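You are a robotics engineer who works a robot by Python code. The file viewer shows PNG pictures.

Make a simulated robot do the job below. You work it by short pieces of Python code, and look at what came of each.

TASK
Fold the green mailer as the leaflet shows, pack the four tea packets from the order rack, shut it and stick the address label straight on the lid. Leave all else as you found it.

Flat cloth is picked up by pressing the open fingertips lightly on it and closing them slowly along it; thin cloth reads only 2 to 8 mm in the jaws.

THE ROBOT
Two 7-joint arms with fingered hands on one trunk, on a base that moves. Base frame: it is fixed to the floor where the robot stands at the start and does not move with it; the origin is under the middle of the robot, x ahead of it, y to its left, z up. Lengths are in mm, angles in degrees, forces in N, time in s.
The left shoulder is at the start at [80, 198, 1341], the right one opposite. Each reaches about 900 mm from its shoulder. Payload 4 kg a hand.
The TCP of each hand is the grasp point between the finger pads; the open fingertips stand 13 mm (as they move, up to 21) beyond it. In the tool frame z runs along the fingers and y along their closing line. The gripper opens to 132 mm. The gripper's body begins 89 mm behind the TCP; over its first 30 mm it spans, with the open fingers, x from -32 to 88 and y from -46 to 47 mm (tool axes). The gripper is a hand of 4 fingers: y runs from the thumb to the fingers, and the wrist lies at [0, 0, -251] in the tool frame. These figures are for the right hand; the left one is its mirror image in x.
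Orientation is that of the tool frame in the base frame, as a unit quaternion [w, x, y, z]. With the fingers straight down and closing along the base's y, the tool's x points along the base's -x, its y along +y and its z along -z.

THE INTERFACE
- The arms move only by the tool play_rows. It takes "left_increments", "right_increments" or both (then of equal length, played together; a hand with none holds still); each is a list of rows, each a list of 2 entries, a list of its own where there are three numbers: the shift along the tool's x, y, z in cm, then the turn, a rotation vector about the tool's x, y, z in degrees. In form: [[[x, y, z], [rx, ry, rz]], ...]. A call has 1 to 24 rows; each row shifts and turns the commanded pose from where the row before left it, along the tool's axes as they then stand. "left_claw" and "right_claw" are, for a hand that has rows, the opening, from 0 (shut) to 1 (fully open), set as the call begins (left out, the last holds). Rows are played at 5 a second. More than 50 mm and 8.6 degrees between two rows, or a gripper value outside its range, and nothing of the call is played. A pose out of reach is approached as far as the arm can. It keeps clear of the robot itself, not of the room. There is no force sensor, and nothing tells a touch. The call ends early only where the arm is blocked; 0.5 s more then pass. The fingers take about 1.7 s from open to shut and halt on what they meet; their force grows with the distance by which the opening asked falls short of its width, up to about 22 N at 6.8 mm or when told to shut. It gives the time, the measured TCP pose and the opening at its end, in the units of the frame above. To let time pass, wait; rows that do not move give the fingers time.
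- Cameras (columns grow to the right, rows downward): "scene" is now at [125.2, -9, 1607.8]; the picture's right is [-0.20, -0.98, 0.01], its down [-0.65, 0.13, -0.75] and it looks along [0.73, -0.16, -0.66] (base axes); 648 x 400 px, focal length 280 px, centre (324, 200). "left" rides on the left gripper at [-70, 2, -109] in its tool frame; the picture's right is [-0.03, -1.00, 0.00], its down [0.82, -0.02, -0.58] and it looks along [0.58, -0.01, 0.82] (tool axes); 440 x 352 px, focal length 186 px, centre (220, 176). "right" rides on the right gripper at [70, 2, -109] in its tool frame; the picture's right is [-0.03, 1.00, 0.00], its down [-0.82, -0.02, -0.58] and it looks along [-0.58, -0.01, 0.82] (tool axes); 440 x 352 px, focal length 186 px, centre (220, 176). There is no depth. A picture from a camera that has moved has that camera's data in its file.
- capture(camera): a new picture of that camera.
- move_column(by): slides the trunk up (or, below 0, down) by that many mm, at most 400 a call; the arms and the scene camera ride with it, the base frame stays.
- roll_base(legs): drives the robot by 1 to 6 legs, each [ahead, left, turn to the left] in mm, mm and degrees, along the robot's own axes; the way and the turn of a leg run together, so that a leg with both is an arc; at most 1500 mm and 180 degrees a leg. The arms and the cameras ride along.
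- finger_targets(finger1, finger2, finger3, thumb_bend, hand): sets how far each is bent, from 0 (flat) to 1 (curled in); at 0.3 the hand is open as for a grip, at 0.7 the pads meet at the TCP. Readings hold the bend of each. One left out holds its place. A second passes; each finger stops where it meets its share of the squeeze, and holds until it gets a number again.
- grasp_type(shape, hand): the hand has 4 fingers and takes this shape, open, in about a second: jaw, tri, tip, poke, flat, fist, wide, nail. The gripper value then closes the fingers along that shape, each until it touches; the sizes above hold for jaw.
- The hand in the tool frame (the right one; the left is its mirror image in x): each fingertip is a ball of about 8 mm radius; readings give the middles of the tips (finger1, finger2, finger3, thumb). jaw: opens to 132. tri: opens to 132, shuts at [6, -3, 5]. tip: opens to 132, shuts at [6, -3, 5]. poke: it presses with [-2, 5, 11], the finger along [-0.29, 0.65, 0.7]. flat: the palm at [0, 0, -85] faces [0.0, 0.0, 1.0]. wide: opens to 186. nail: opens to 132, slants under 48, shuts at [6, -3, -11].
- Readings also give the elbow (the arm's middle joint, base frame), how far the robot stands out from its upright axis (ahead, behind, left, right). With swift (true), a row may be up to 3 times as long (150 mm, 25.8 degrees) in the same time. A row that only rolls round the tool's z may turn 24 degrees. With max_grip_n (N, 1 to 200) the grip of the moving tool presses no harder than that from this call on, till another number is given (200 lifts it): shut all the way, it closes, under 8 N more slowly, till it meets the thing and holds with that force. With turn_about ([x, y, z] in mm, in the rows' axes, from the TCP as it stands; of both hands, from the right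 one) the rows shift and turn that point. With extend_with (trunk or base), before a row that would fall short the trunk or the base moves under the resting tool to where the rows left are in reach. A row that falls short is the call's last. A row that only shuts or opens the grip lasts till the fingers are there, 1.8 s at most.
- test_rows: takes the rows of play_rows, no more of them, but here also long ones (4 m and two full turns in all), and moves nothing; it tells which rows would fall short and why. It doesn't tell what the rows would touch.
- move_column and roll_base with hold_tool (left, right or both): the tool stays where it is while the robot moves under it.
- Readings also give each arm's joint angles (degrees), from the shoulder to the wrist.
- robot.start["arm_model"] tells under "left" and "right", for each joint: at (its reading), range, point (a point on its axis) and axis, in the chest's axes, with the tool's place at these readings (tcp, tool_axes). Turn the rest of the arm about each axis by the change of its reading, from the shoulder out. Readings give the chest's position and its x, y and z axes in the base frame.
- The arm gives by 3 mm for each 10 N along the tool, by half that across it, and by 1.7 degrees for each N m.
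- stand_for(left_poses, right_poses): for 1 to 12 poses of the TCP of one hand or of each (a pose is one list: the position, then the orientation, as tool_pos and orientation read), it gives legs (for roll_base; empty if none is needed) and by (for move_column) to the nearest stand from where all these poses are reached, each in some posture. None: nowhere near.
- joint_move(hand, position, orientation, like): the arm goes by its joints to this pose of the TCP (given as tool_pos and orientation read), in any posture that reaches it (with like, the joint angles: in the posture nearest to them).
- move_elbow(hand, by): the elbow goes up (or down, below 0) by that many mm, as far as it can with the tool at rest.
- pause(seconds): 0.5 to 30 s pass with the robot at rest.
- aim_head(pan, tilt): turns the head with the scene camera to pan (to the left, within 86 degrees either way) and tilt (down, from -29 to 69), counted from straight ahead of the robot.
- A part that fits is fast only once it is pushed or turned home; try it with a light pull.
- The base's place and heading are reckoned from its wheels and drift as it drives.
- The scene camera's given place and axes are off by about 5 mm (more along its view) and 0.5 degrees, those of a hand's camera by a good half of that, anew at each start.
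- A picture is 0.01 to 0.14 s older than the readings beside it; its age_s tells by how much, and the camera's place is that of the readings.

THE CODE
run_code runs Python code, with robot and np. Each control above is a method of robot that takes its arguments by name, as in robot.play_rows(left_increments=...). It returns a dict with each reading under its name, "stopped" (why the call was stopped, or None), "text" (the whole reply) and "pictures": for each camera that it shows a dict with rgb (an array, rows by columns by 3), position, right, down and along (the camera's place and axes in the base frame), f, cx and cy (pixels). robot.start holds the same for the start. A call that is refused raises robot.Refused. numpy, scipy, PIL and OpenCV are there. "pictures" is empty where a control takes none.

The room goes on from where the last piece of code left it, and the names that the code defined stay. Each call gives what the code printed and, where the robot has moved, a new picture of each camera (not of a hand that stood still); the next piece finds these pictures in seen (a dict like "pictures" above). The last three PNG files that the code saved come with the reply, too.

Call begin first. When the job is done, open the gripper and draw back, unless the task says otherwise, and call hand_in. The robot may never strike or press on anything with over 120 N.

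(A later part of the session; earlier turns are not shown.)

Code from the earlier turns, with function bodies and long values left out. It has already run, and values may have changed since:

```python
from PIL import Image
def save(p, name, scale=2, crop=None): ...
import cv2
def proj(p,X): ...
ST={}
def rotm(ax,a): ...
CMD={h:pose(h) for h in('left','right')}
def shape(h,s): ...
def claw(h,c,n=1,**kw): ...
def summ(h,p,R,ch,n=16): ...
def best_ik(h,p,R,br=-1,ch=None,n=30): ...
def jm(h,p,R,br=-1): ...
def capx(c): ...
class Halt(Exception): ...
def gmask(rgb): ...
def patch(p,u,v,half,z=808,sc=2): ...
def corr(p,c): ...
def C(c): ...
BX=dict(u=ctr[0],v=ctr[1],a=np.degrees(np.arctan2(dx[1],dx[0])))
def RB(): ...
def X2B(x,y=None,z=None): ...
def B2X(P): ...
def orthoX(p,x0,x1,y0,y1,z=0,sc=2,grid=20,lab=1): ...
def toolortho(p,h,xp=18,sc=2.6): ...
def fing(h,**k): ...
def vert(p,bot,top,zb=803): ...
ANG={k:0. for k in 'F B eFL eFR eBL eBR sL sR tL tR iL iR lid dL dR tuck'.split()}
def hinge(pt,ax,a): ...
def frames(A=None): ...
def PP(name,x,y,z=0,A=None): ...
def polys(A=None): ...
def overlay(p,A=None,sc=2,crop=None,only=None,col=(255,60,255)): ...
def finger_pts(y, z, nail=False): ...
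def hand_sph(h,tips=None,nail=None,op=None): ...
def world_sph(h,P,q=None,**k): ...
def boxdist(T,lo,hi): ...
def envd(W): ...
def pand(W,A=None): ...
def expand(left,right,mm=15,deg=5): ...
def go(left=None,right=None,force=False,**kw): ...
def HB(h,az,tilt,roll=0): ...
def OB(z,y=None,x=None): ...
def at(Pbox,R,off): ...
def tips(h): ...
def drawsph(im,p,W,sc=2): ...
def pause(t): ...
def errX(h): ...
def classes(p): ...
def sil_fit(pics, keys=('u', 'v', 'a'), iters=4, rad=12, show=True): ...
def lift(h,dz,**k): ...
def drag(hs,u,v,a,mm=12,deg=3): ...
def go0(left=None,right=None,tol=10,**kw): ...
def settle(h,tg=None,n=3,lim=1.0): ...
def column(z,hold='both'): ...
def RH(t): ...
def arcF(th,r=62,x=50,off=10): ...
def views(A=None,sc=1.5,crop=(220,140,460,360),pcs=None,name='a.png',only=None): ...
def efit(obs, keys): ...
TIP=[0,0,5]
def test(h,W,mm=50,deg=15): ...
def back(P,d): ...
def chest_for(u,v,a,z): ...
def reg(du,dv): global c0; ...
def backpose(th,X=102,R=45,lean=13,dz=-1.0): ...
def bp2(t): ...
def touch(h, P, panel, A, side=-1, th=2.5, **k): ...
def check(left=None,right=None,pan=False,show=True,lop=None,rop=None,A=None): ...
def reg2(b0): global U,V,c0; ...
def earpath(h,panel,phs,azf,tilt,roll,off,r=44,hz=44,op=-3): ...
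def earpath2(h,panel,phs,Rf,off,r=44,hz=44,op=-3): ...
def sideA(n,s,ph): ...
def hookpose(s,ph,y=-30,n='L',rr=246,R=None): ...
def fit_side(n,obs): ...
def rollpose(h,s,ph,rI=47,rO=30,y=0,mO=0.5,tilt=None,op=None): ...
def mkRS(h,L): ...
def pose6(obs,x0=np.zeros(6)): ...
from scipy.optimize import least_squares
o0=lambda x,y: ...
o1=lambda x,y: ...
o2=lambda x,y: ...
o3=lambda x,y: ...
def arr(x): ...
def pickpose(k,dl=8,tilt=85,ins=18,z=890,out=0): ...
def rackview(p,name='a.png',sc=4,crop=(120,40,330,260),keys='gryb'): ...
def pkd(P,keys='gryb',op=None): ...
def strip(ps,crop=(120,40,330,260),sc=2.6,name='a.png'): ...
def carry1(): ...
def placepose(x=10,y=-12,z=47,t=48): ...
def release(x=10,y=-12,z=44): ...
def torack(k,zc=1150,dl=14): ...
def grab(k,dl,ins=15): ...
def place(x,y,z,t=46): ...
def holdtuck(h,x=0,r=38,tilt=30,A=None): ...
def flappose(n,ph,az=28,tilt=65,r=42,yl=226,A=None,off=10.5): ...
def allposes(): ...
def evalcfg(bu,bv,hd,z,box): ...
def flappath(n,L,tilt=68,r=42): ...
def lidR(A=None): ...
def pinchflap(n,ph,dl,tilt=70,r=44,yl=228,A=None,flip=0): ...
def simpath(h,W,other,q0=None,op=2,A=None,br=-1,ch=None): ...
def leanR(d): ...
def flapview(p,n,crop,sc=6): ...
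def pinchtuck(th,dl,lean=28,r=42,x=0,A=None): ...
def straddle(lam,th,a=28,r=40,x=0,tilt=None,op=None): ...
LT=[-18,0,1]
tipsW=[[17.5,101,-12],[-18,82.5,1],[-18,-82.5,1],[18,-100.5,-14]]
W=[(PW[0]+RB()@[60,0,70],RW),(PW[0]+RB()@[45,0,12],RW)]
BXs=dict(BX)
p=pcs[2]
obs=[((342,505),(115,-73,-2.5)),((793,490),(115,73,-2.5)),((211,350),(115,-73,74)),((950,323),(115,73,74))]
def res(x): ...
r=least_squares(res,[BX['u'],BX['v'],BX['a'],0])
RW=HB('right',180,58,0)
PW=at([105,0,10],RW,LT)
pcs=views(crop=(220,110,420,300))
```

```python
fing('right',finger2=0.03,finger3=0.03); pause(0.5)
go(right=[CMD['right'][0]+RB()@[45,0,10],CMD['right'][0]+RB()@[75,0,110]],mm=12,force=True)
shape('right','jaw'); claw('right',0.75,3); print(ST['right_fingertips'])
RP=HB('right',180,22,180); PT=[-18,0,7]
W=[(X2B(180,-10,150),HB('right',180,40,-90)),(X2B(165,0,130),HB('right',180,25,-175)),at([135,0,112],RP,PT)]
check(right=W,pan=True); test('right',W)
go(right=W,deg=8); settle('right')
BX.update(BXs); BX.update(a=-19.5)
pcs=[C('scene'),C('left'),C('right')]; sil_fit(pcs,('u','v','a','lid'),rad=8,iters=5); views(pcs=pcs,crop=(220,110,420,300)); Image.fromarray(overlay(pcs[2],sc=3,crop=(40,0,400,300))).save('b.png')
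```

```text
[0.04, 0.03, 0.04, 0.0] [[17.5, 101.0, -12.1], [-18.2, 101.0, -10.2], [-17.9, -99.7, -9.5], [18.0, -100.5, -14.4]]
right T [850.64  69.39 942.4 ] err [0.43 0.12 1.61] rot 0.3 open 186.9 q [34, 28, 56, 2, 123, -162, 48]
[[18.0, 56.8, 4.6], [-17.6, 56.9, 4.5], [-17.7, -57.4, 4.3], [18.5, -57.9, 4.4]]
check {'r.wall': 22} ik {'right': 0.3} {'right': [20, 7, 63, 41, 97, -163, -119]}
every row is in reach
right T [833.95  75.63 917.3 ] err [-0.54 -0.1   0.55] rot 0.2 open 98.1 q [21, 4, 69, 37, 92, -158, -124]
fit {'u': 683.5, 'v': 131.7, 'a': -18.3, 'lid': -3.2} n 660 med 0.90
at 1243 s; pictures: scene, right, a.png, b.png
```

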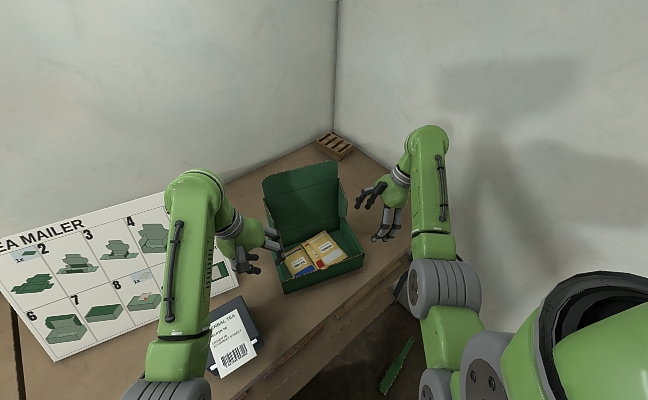

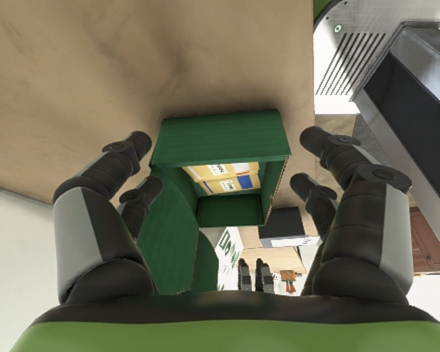

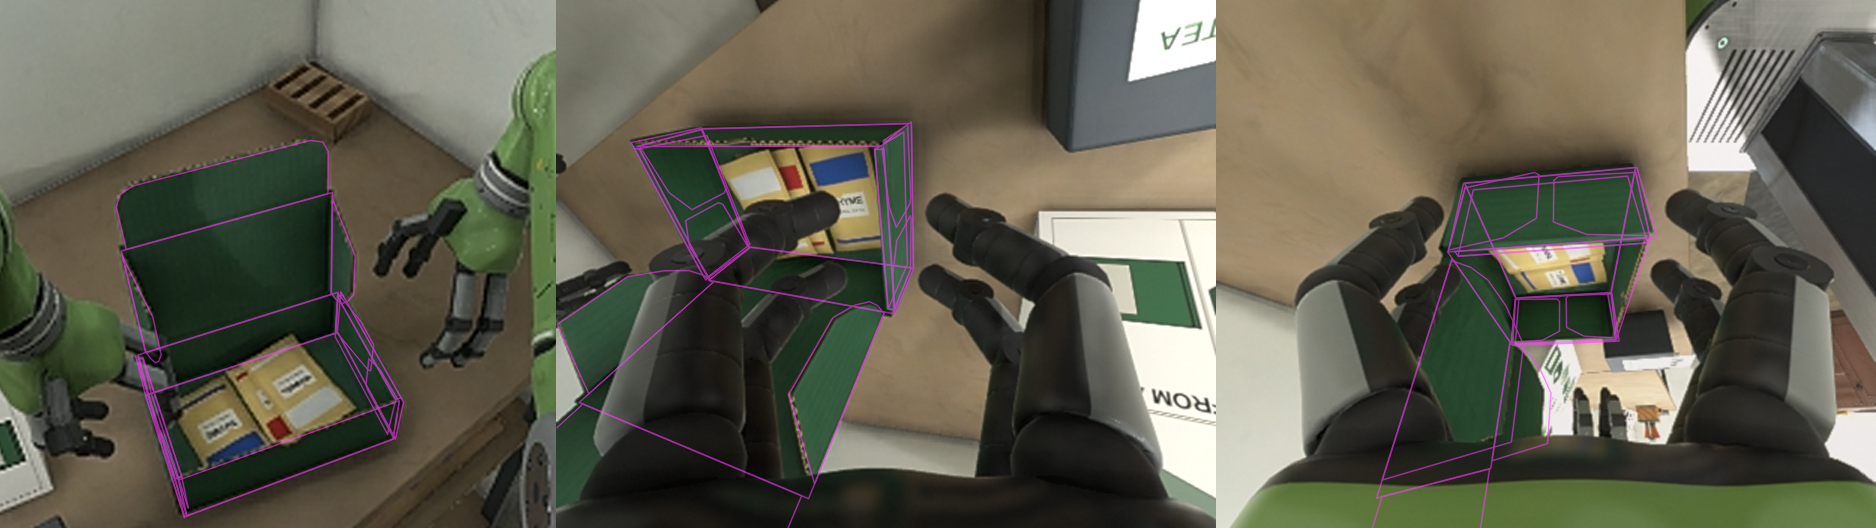

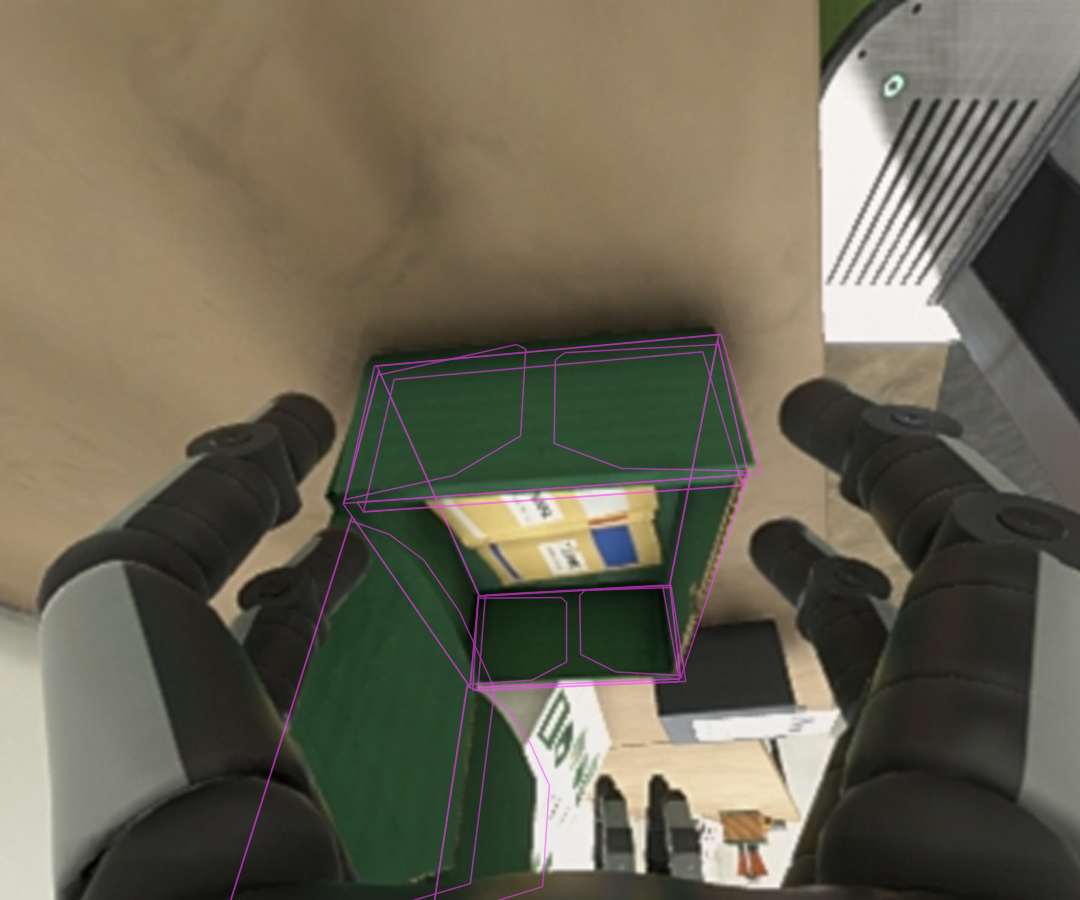

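```python
BXs=dict(BX); p=pcs[2]
obs=[((372,357),(115,73,-2.5)),((715,326),(115,-73,-2.5)),((754,464),(115,-73,74)),((335,487),(115,73,74)),((683,678),(-104,-68,74)),((474,686),(-104,68,74))]
def res(x):
    BX.update(u=x[0],v=x[1],a=x[2]); return np.concatenate([proj(p,X2B(np.array(k,float)+[0,0,x[3]]))-[40+a/3,b/3] for (a,b),k in obs])
r=least_squares(res,[BX['u'],BX['v'],BX['a'],0]); print(r.x,np.round(res(r.x),1)); BXR=dict(BX); print(BXs)
RP=HB('right',180,22,180); PT=[-18,0,4.5]
go(right=at([114,0,88],RP,PT),mm=6,force=True); settle('right'); print(np.round(tips('right'),1))
pcs=[C('scene'),C('left'),C('right')]
Image.fromarray(np.hstack([overlay(pcs[0],sc=9,crop=(335,205,400,275),only=['tR']),overlay(pcs[1],sc=7,crop=(20,70,110,160),only=['tR'])])).save('a.png'); Image.fromarray(overlay(pcs[2],sc=3,crop=(40,60,400,300),only=['tR','sR'])).save('b.png')
```

```text
[683.46 133.33 -18.12  -3.38] [-0.4 -1.1 -0.2 -1.8  0.5  0.4  0.8  3.1 -2.1 -1.1  0.5 -0.8]
{'u': 683.5206984526442, 'v': 131.74600407091472, 'a': -18.282789933297384}
right T [810.51  91.95 891.7 ] err [ 1.23 -0.21  1.27] rot 0.4 open 98.1 q [17, 4, 64, 38, 84, -150, -134]
[[146.3 -56.8  73.8]
 [113.4 -56.7  87.3]
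 [114.1  57.6  87.5]
 [147.6  57.9  73.7]]
at 1246 s; pictures: scene, right, a.png, b.png
```

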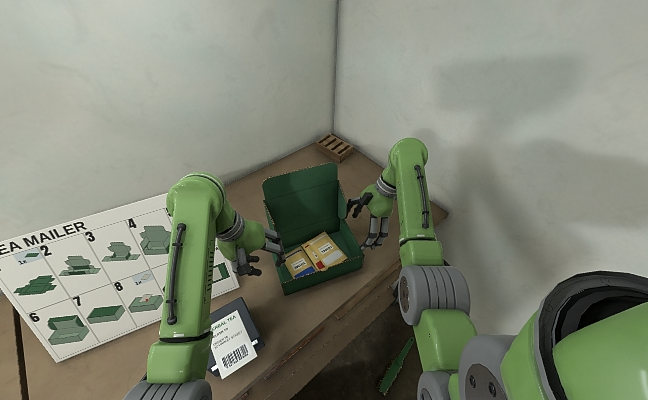

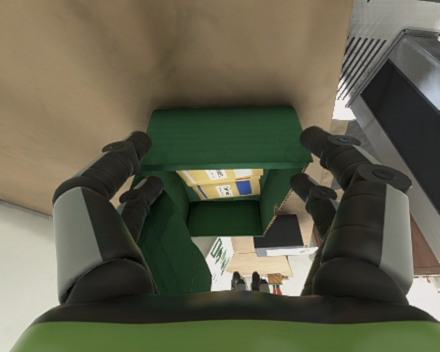

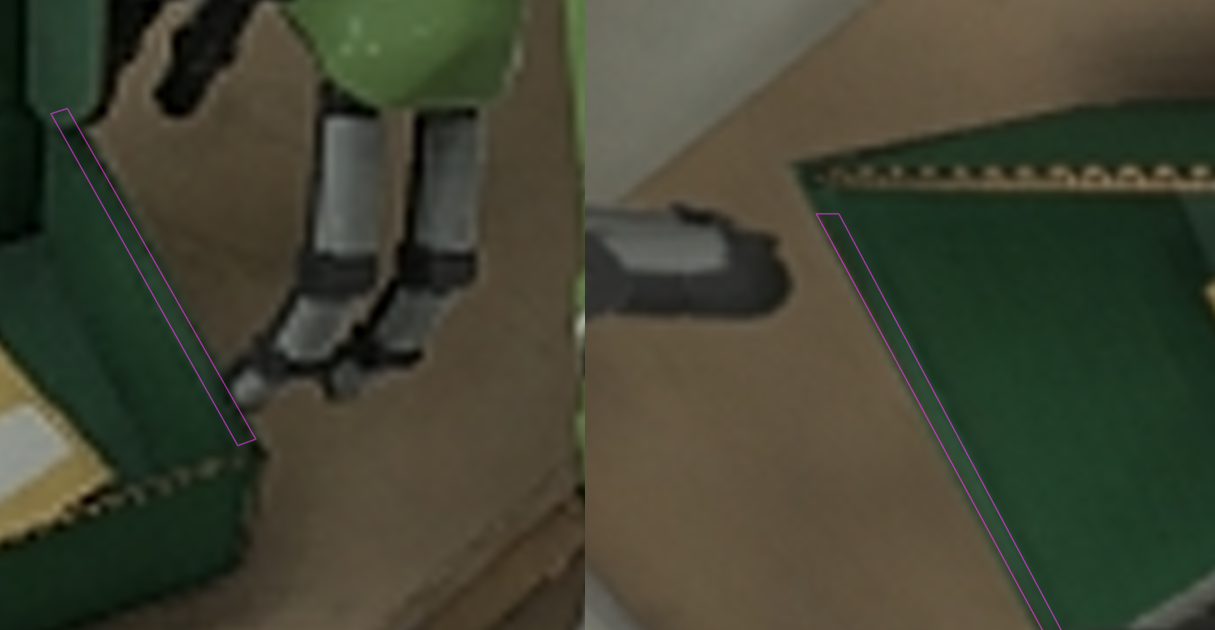

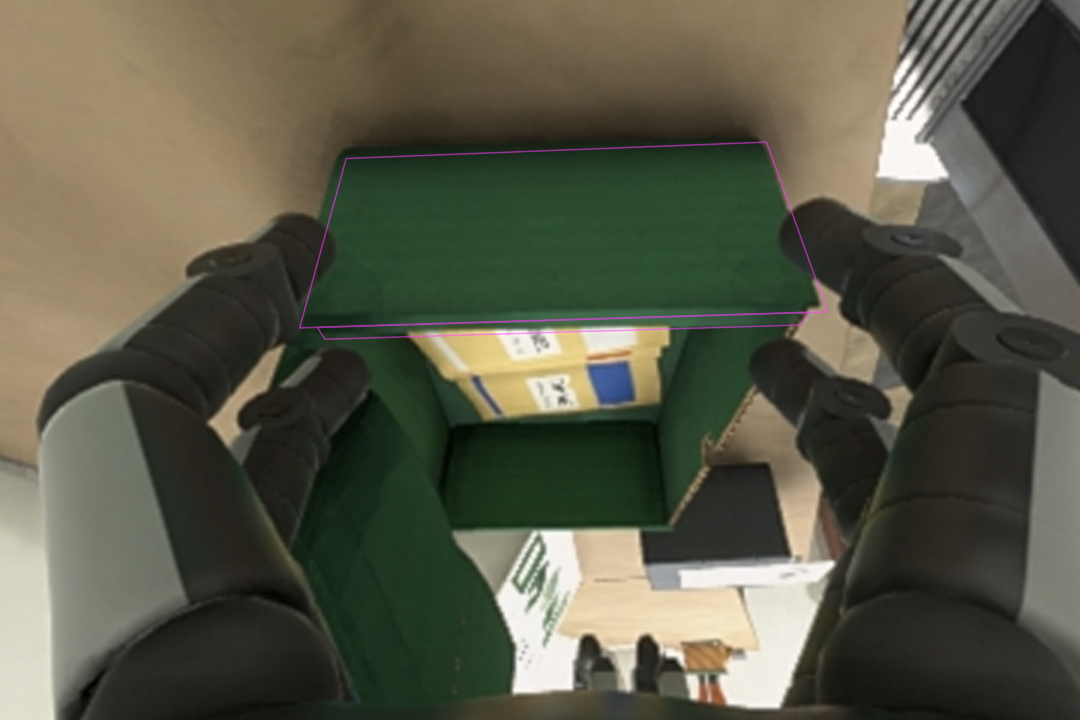

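```python
for z in (82,79,76,73):
    go(right=at([114,0,z],RP,PT),mm=2,force=True,tol=None,quiet=True); print(z,np.round(errX('right'),1),np.round(tips('right')[1:3],1).tolist())
pcs=[C('scene'),C('left'),C('right')]
Image.fromarray(np.hstack([overlay(pcs[0],sc=9,crop=(335,205,400,275),only=['tR']),overlay(pcs[1],sc=7,crop=(20,70,110,160),only=['tR'])])).save('a.png'); Image.fromarray(overlay(pcs[2],sc=3,crop=(40,60,400,300),only=['tR','sR'])).save('b.png')
```

```text
82 [-1.1  0.5  0.2] [[112.9, -56.3, 82.1], [113.7, 58.0, 82.3]]
79 [-0.9  0.6 -0.3] [[113.1, -56.1, 78.6], [113.9, 58.2, 78.8]]
76 [-0.1  0.9  2.7] [[113.6, -56.6, 78.0], [114.7, 58.4, 79.1]]
73 [-0.1  0.5  5.3] [[113.4, -57.0, 77.9], [114.4, 58.5, 78.8]]
at 1249 s; pictures: scene, right, a.png, b.png
```

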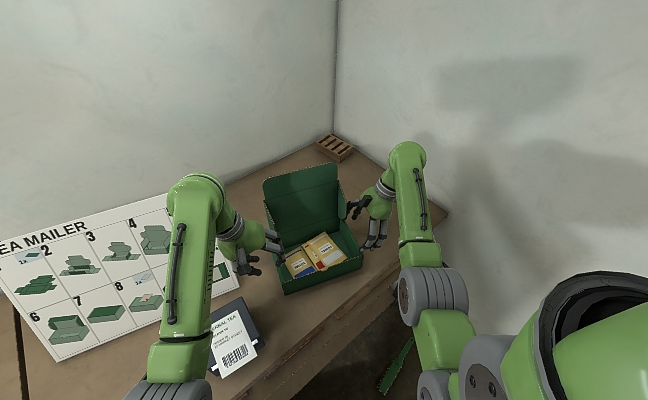

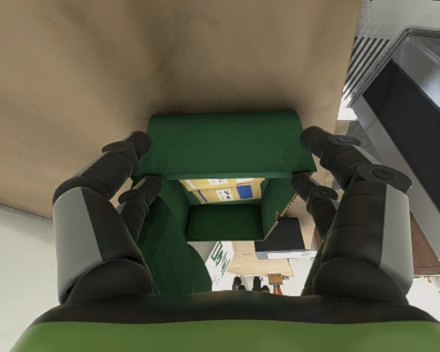

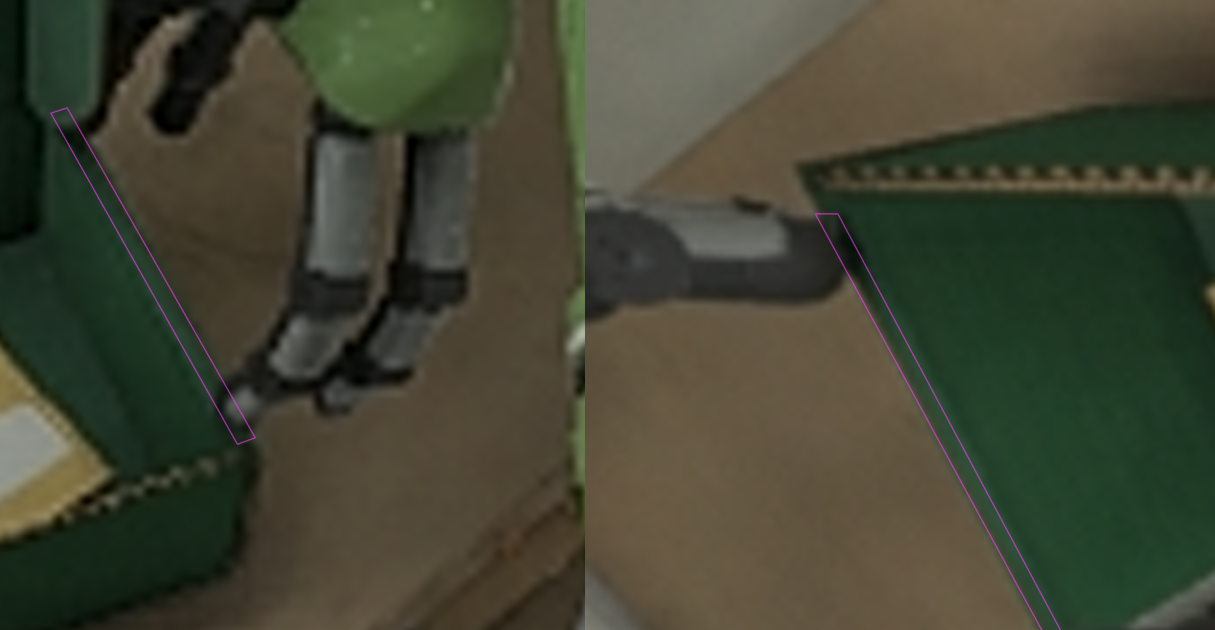

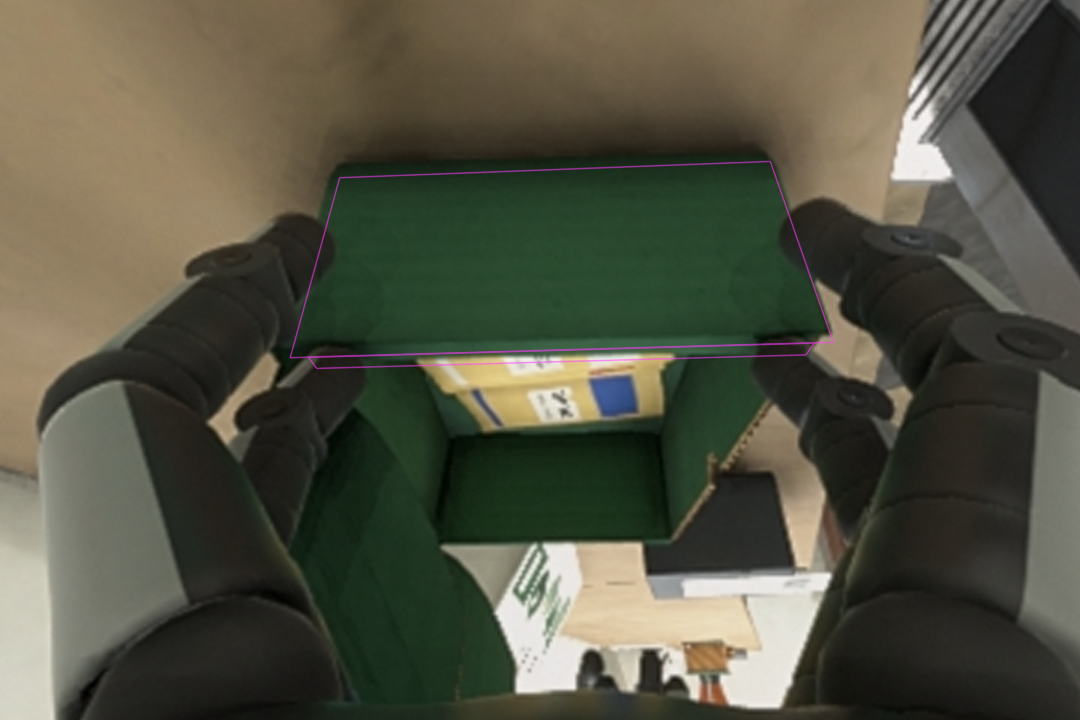

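```python
BX.update(BXs); ANG.update(lid=-3,tuck=0)
P0=pinchtuck(0,14,x=-5)
W=[(X2B(-130,-45,250),HB('left',20,28,60)),(X2B(-60,20,325),HB('left',20,30,-10)),back(P0,70)]
check(left=W,pan=True); test('left',W+[P0])
go(left=W,deg=8,lc=0.35); settle('left')
pcs=[C('scene'),C('left'),C('right')]; sil_fit(pcs[:2],('u','v','a','lid','tuck'),rad=5,iters=3); views(pcs=pcs,crop=(220,110,420,300))
```

```text
check {} ik {'left': 0.3} {'left': [-17, 26, 70, 33, 77, -139, 85]}
every row is in reach
left T [ 670.39  222.29 1123.  ] err [-0.43  0.81  0.44] rot 0.4 open 47.3 q [-18, 26, 70, 36, 79, -143, 90]
fit {'u': 682.7, 'v': 134.3, 'a': -18.9, 'lid': -4.3, 'tuck': 2.6} n 477 med 0.75
at 1255 s; pictures: scene, left, a.png
```

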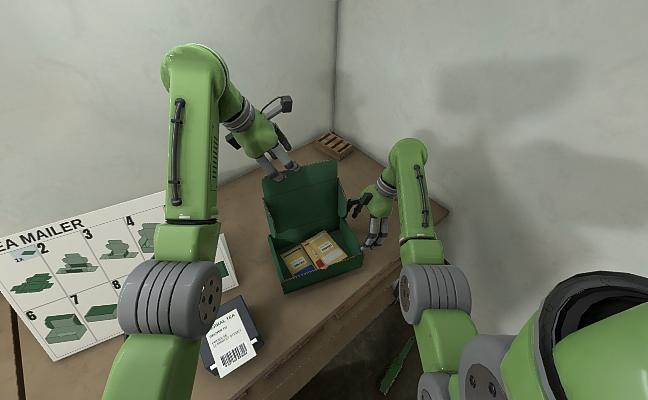

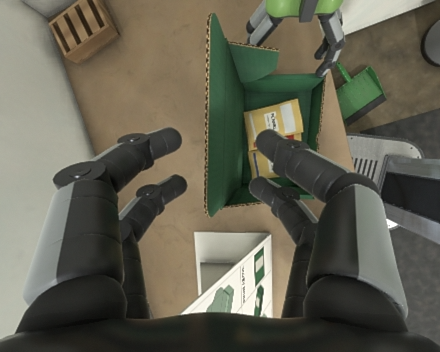

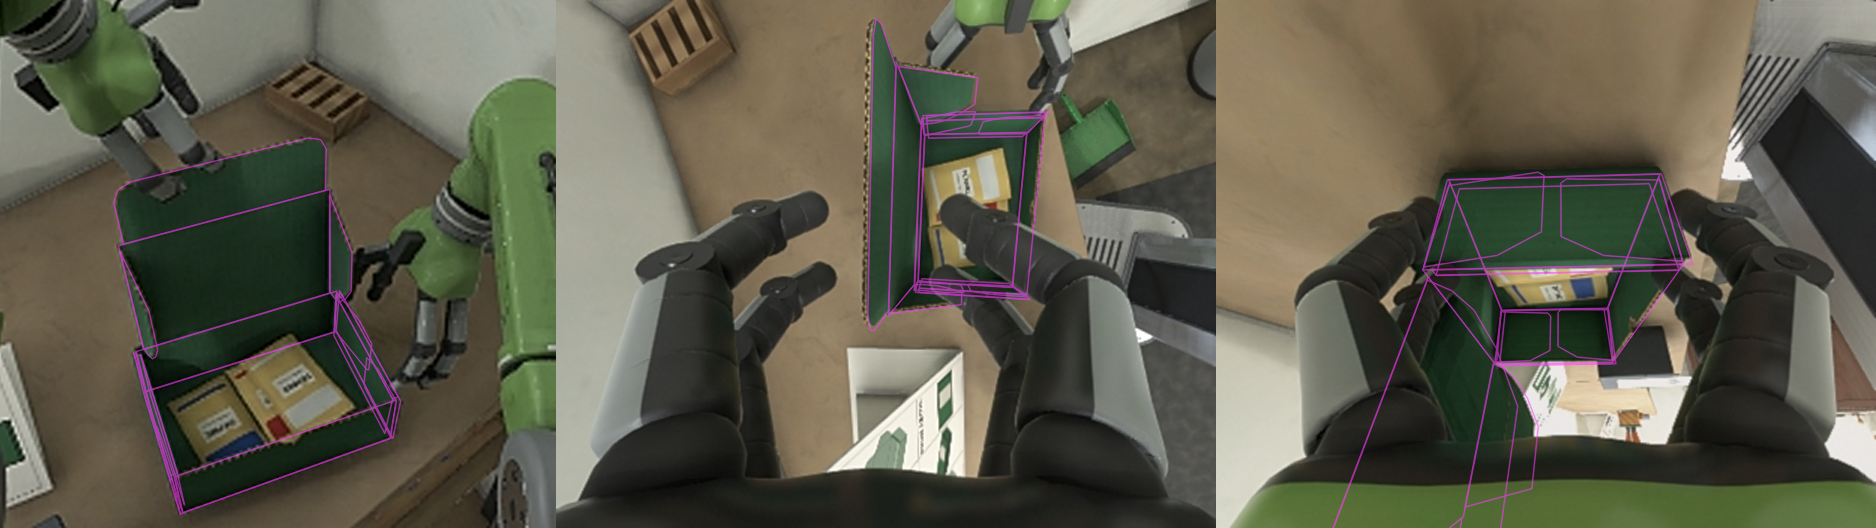

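```python
P0=pinchtuck(2,14,x=-5)
go(left=P0,mm=8); settle('left'); claw('left',0,7); print(np.round(tips('left'),1))
TP=[(8,15,-2),(16,15,0),(25,15,1),(35,13,1),(47,9,1),(60,4,0),(75,-4,0),(90,-12,0),(102,-18,0),(111,-22,0)]
WT=[pinchtuck(th,dl,x=-5,A={'lid':l}) for th,dl,l in TP]
check(left=WT)
go(left=WT[:6],mm=4,deg=3,tol=None,force=True); ANG.update(tuck=60,lid=0)
print(errX('left'),errX('right'),ST['left_fingertips'])
pcs=views(crop=(220,110,420,300))
```

```text
left T [ 706.17  223.63 1059.  ] err [ 0.08 -1.54 -2.24] rot 0.4 open 47.3 q [-20, 26, 58, 42, 68, -130, 80]
[[  9.2 100.5 262.1]
 [-21.9  99.9 244.7]
 [-21.8  87.1 242. ]
 [ 10.1  88.1 260.5]]
check {} ik {'left': 0.1} {'left': [-38, -15, 24, 102, -27, -32, 43]}
left T [ 687.36  175.63 1044.9 ] err [-1.51  0.65  3.64] rot 0.7 open 1.0 q [-36, -12, 45, 100, 12, -78, 44]
[-1.64  0.13  3.64] [-0.71  0.15  3.67] [[-17.9, 9.9, 3.8], [17.9, 5.2, 5.4], [17.0, -7.5, 3.4], [-18.5, -3.6, 2.4]]
at 1267 s; pictures: scene, left, a.png
```

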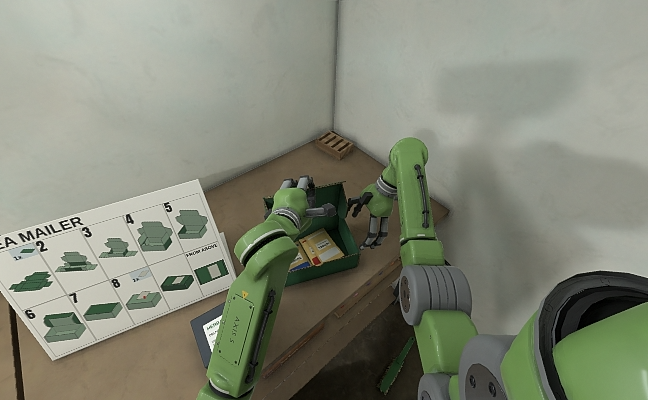

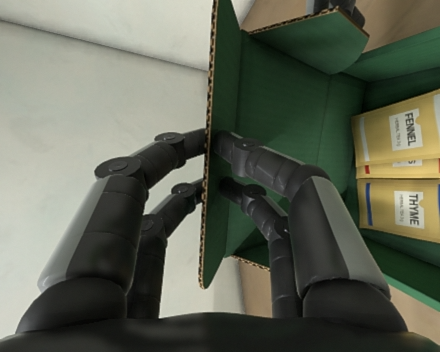

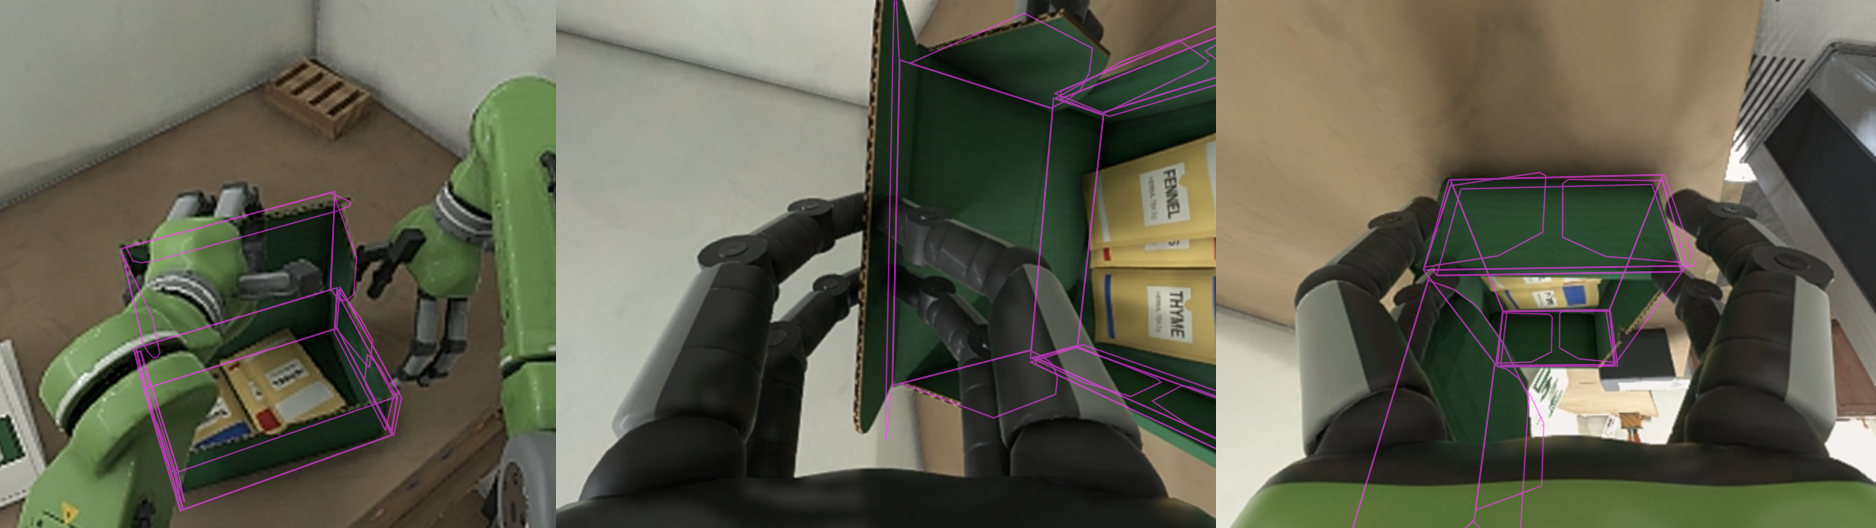

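```python
BXp=dict(BX); ANG.update(tuck=50,lid=4); BX.update(a=-22,v=BX['v']+5)
sil_fit(pcs,('u','v','a','lid','tuck'),rad=8,iters=5); views(pcs=pcs,crop=(220,110,420,300)); print(BXp)
save(pcs[0],'b.png',6,(250,170,400,305))
```

```text
fit {'u': 682.9, 'v': 144.4, 'a': -22.9, 'lid': 8.2, 'tuck': 37.5} n 408 med 0.78
{'u': 682.6596202591022, 'v': 134.2783209262264, 'a': -18.947034532270862}
at 1267 s; pictures: a.png, b.png
```

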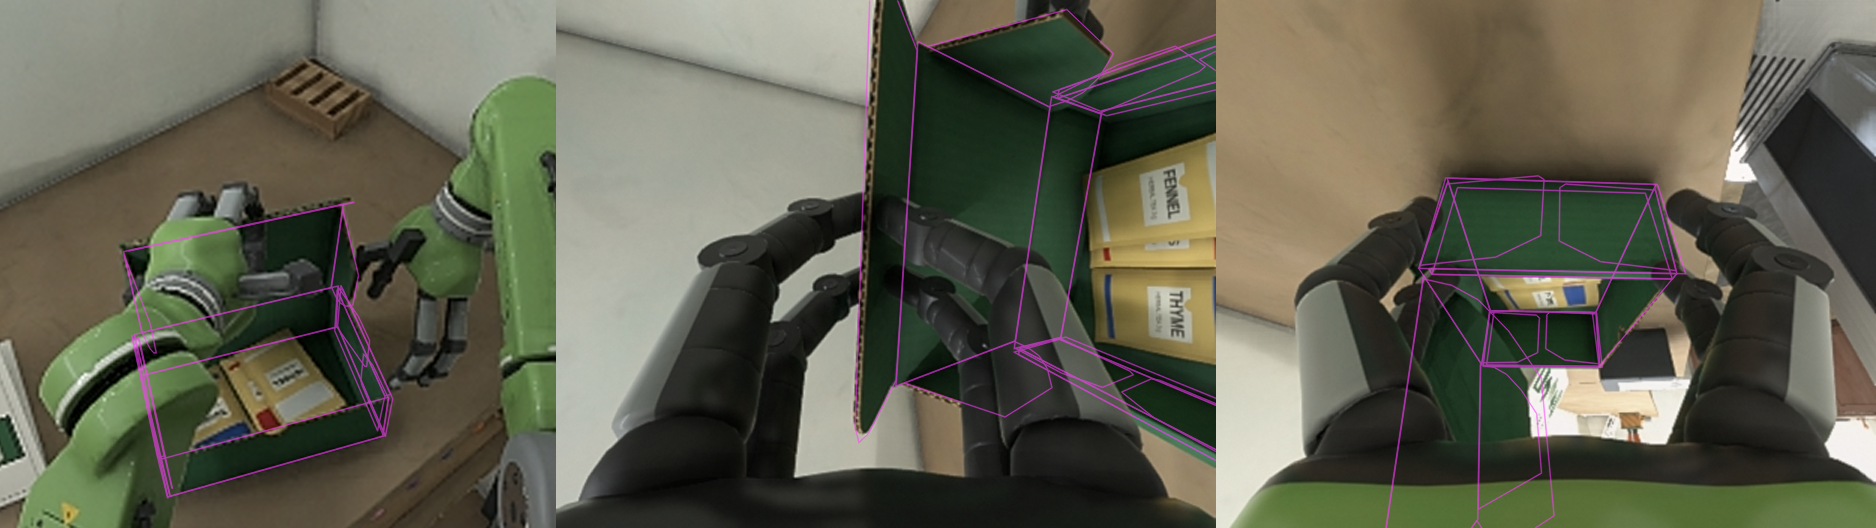

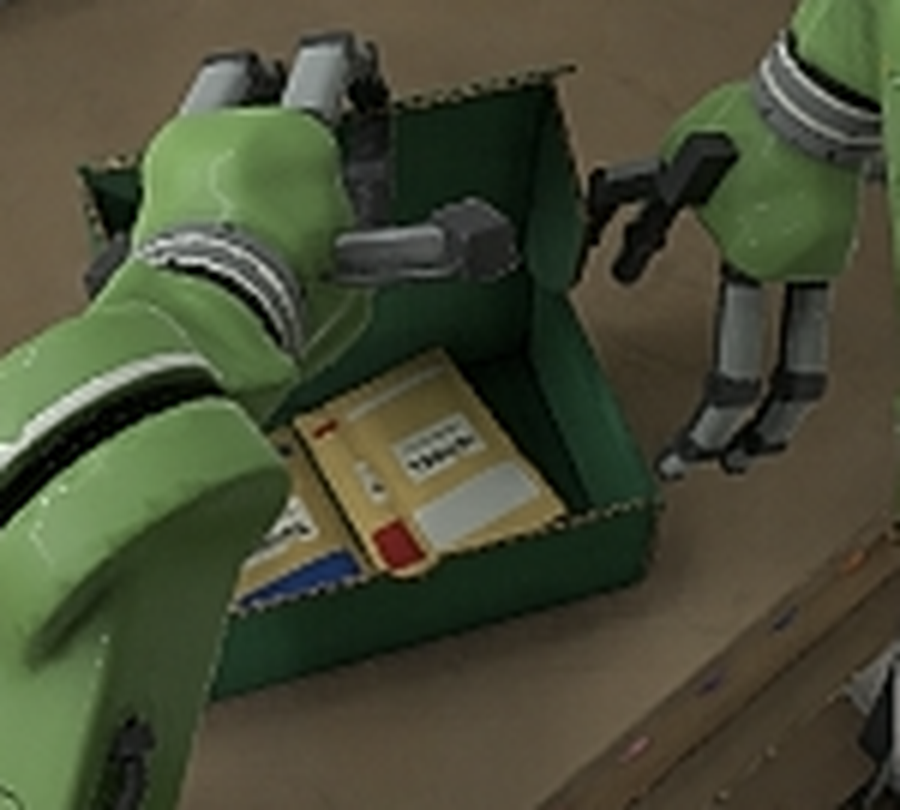

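```python
def tuckloc(): 
    T=frames()['tuck']; return np.round((tips('left')-T[:3,3])@T[:3,:3]-[0,283,0],1)
print(tuckloc())
def pinchtuck(th,dl,lean=28,r=42,x=0,A=None):
    A={**(A or {}),'tuck':th}; T=frames(A)['tuck']; T0_=np.array([[1,0,0],[0,0,-1],[0,1,0]],float)
    R=RB()@T[:3,:3]@T0_.T@RB().T@HB('left',0,lean,0)@rotm([1,0,0],np.radians(-dl))
    return at((T@[x,283+r,-1.25,1])[:3],R,TIP)
def lamv(th,r=42): return 90-ANG['B']-np.degrees(np.arctan2(r*np.sin(np.radians(th)),140+r*np.cos(np.radians(th))))
L=tuckloc().mean(0); xr,rr=float(L[0]),float(L[1]); print(xr,rr)
go(left=[pinchtuck(30,16,x=xr,r=rr,A={'lid':0}),pinchtuck(20,15,x=xr,r=rr,A={'lid':lamv(20)})],mm=4,deg=3,tol=None,force=True)
lift('right',18,mm=6); ANG.update(tuck=20,lid=lamv(20))
pcs=[C('scene'),C('left'),C('right')]; sil_fit(pcs,('u','v','a','lid','tuck'),rad=8,iters=5); views(pcs=pcs,crop=(220,110,420,300)); print(tuckloc(),errX('left'))
```

```text
[[  9.4  48.6  -8.4]
 [-22.2  31.2  -8.2]
 [-21.8  29.1   4.5]
 [  9.9  45.7   4.8]]
-6.175000000000001 38.650000000000006
left T [ 703.52  218.25 1058.3 ] err [-0.48  2.26  1.43] rot 0.7 open 0.6 q [-25, 9, 59, 66, 48, -116, 69]
right T [808.08  91.32 894.6 ] err [-1.2  -0.84  1.17] rot 0.4 open 98.4 q [17, 3, 70, 33, 85, -150, -133]
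fit {'u': 685.4, 'v': 139.0, 'a': -19.8, 'lid': -6.2, 'tuck': 26.2} n 603 med 0.87
[[  9.2  52.1  -7.7]
 [-21.5  33.2  -6.4]
 [-21.4  32.3   4.5]
 [  9.9  50.2   5.6]] [0.68 1.59 0.73]
at 1271 s; pictures: scene, right, left, a.png
```

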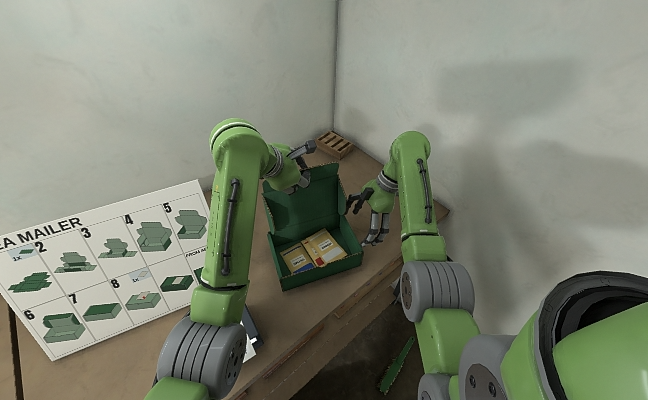

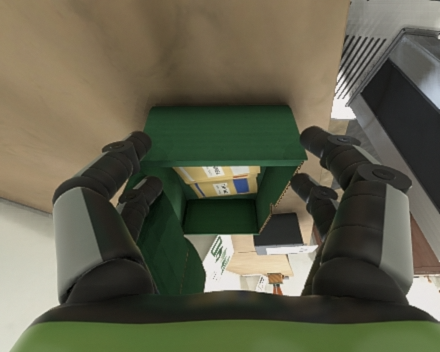

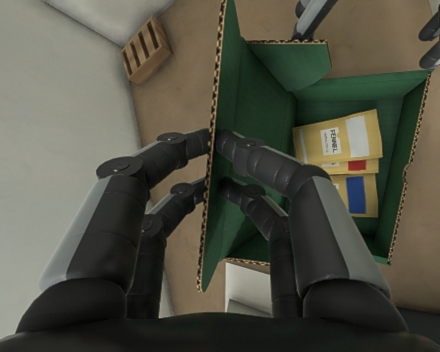

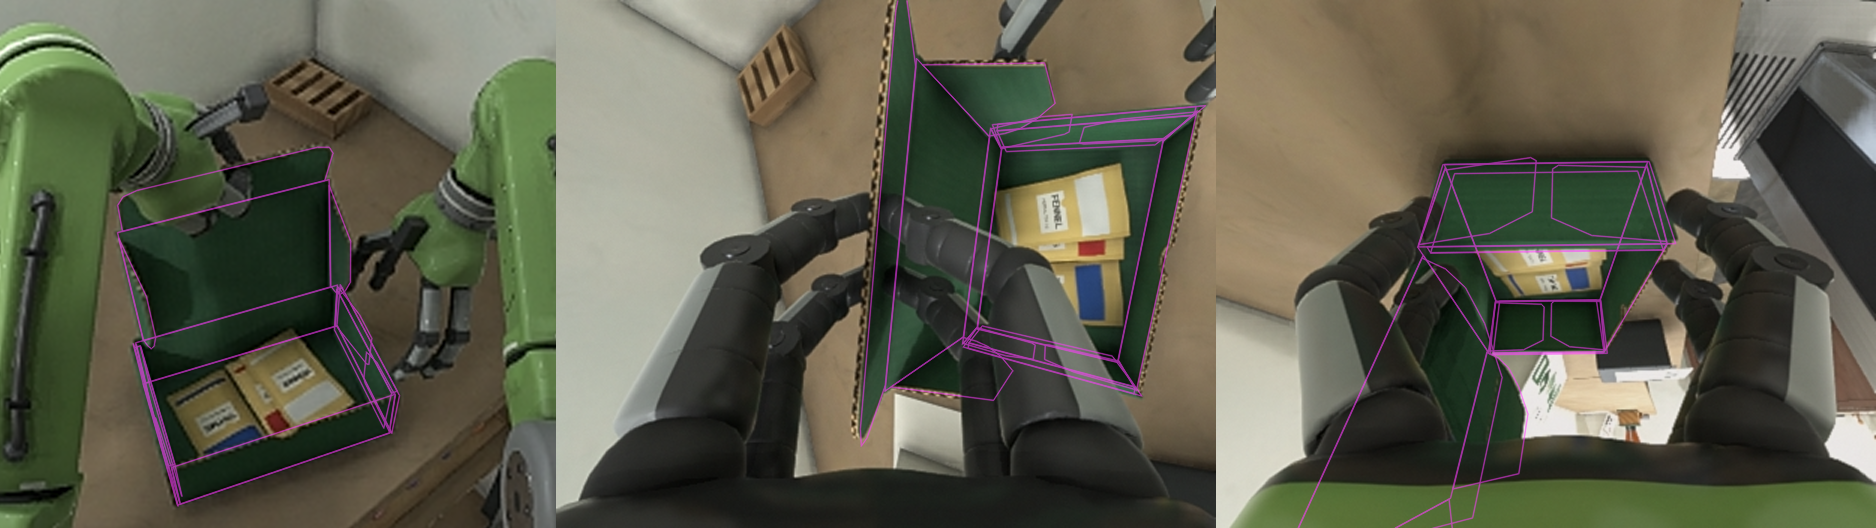

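```python
RP=HB('right',180,22,180)
go(right=at([112.5,0,88],RP,PT),mm=5,force=True,tol=None,quiet=True); settle('right')
go(right=at([112.5,0,73],RP,PT),mm=3,force=True,tol=None,quiet=True); print(np.round(errX('right'),1),np.round(tips('right')[1:3],1).tolist())
L=tuckloc().mean(0); xr,rr=float(L[0]),float(L[1])
TP=[(32,14),(42,12),(52,9),(62,5),(72,1)]
WT=[pinchtuck(th,dl,x=xr,r=rr,A={'lid':lamv(th)}) for th,dl in TP]
go(left=WT,mm=3,deg=3,tol=None,force=True); ANG.update(tuck=72,lid=lamv(72)); print(ANG['lid'],errX('left'),errX('right'),ST['left_fingertips'])
pcs=[C('scene'),C('left'),C('right')]; sil_fit(pcs,('u','v','a','lid','tuck'),rad=8,iters=5); views(pcs=pcs,crop=(220,110,420,300)); print(tuckloc())
```

```text
[-0.6  0.1  5. ] [[111.4, -59.4, 77.6], [111.8, 57.2, 77.9]]
left T [ 701.28  208.62 1038.8 ] err [-0.6  -1.49  2.06] rot 0.4 open 0.5 q [-31, -6, 46, 90, 18, -80, 43]
-12.633807043670876 [-0.05 -1.61  2.06] [-0.43 -0.42  4.97] [[-18.1, 7.7, 3.8], [17.7, 5.9, 3.8], [17.7, -7.3, 4.9], [-18.9, -4.0, 4.5]]
fit {'u': 687.8, 'v': 139.4, 'a': -20.0, 'lid': -26.1, 'tuck': 87.2} n 504 med 0.81
[[  6.7  85.8  -5.5]
 [-25.   69.2  -3. ]
 [-24.3  68.5  10.2]
 [  7.9  85.8   6.2]]
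at 1277 s; pictures: scene, right, left, a.png
```

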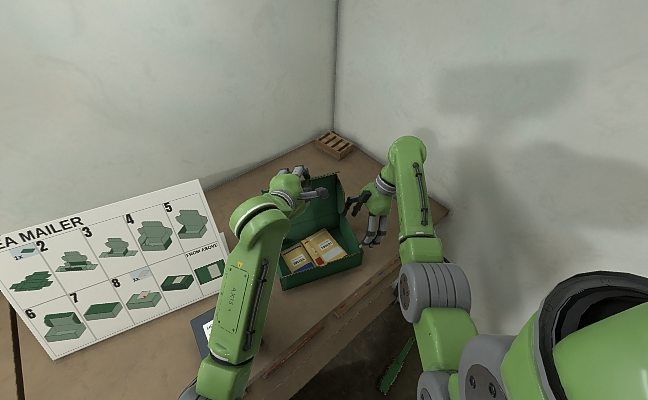

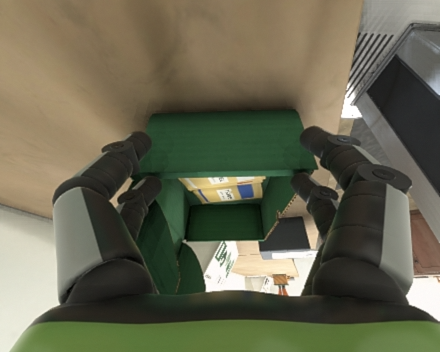

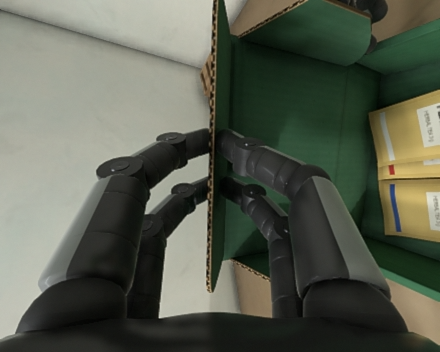

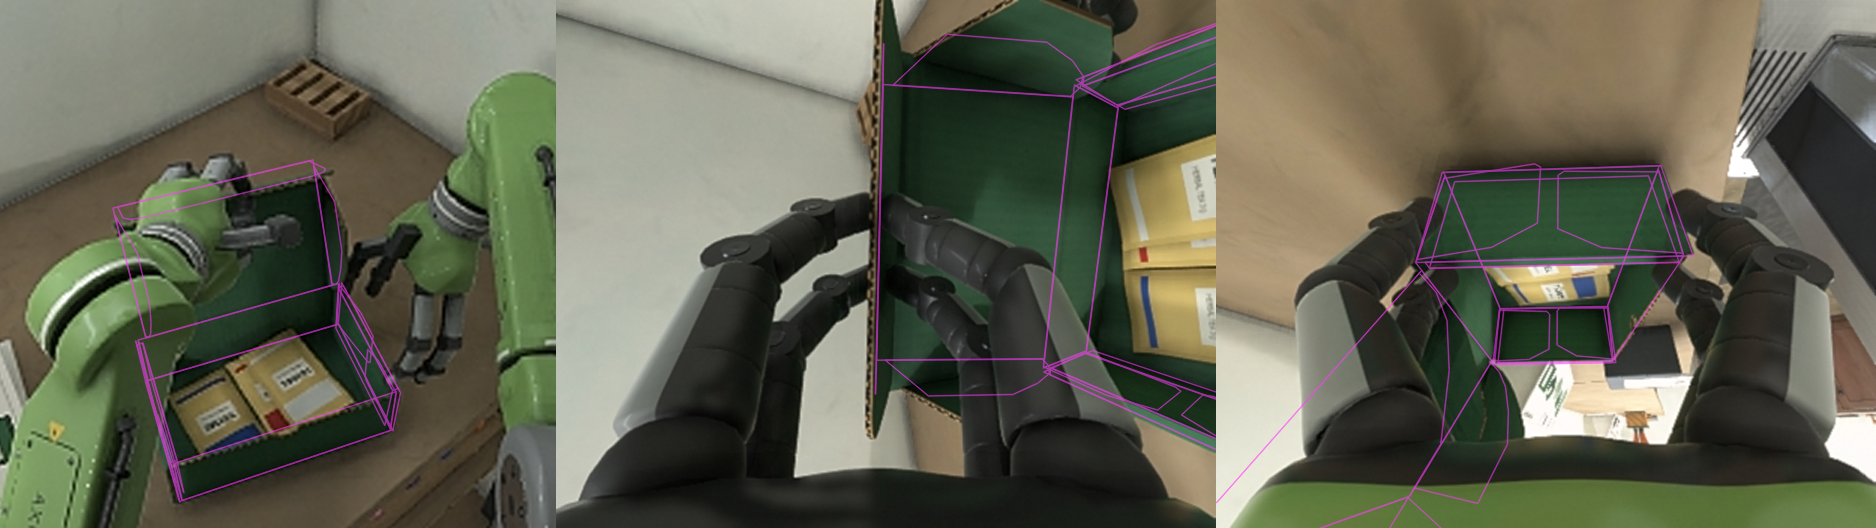

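```python
BX.update(u=686,v=139,a=-20)
def lidfit(p,obs,x0):
    def res(x):
        A={'lid':x[0],'tuck':x[1]}; return np.concatenate([proj(p,X2B(PP(*k,A)+[0,0,x[2]]))-q for q,k in obs]+[[0.3*(x[2]+2)]])
    r=least_squares(res,list(x0)+[-2]); print(np.round(r.x,1),np.round(r.fun,1)); ANG.update(lid=r.x[0],tuck=r.x[1]); return r.x
f=lambda x,y:np.array([(x-556)/1.5,y/1.5])
lidfit(pcs[1],[(f(902,53),('dR',102,276,0)),(f(905,392),('dL',-102,276,0)),(f(870,437),('tuck',-90,345,-1))],[-12,70])
views(pcs=pcs,crop=(220,110,420,300)); print(tuckloc())
```

```text
[-10.9  63.4  -1.4] [ 4.7  3.2 -5.  -3.7 -0.5  3.3  0.2]
[[  8.2  49.8  -5.4]
 [-23.5  33.   -5.3]
 [-22.7  30.3   7.6]
 [  9.4  48.    6.2]]
at 1277 s; pictures: a.png
```

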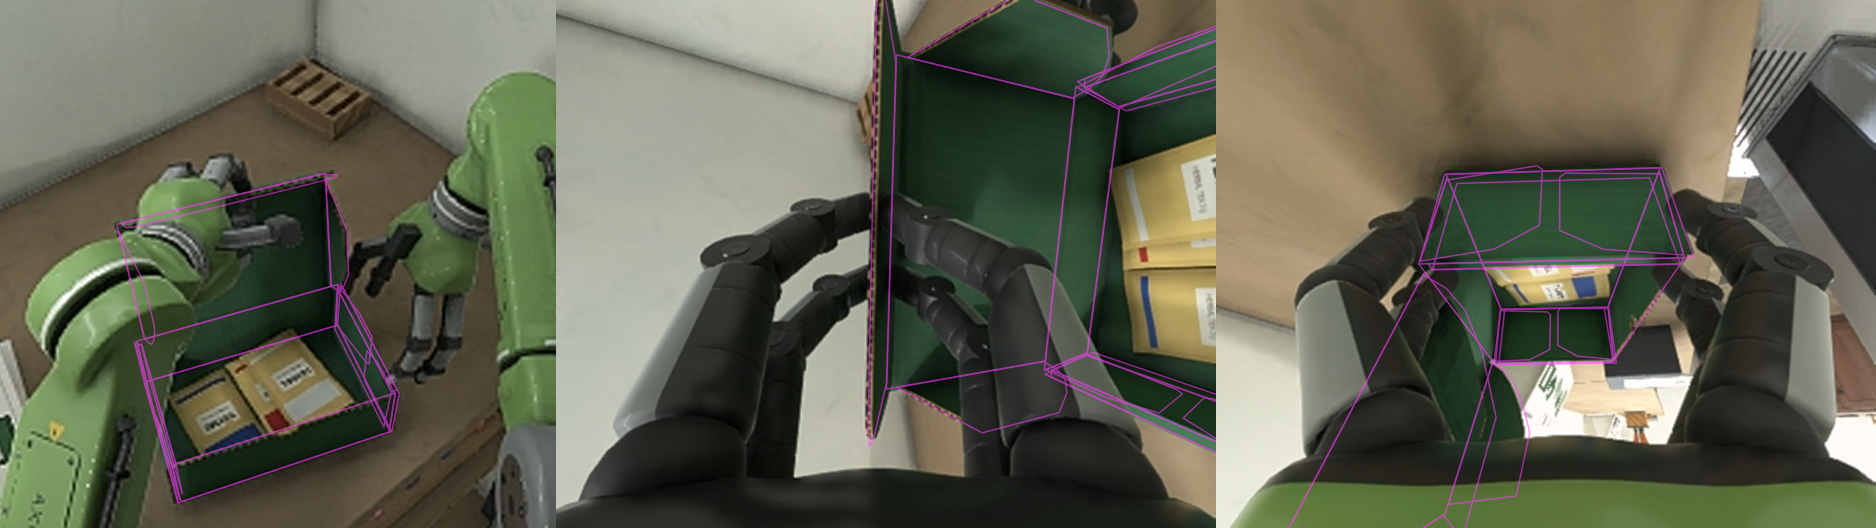

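```python
TP=[(82,-3),(92,-8),(101,-12),(109,-16)]
WT2=[pinchtuck(th,dl,x=xr,r=rr,A={'lid':lamv(th)}) for th,dl in TP]
check(left=WT2)
go(left=WT2,mm=3,deg=3,tol=None,force=True); ANG.update(tuck=102,lid=lamv(102)); print(ANG['lid'],errX('left'),errX('right'),ST['left_fingertips'])
pcs=views(crop=(220,110,420,300)); Image.fromarray(np.hstack([cv2.resize(pcs[1]['rgb'][0:330,150:330],None,fx=3.5,fy=3.5,interpolation=cv2.INTER_CUBIC),overlay(pcs[1],sc=3.5,crop=(150,0,330,330))])).save('b.png')
```

```text
check {} ik {'left': 0.3} {'left': [-32, -10, 35, 94, 1, -52, 25]}
left T [ 703.06  209.76 1013.9 ] err [0.62 0.72 2.98] rot 0.5 open 0.4 q [-34, -11, 36, 95, 0, -53, 26]
-15.378293900492132 [0.33 0.89 2.98] [-0.89 -0.02  6.57] [[-18.1, 7.7, 3.8], [18.4, 4.1, 3.1], [17.8, -7.8, 4.5], [-18.3, -5.4, 4.2]]
at 1279 s; pictures: scene, left, a.png, b.png
```

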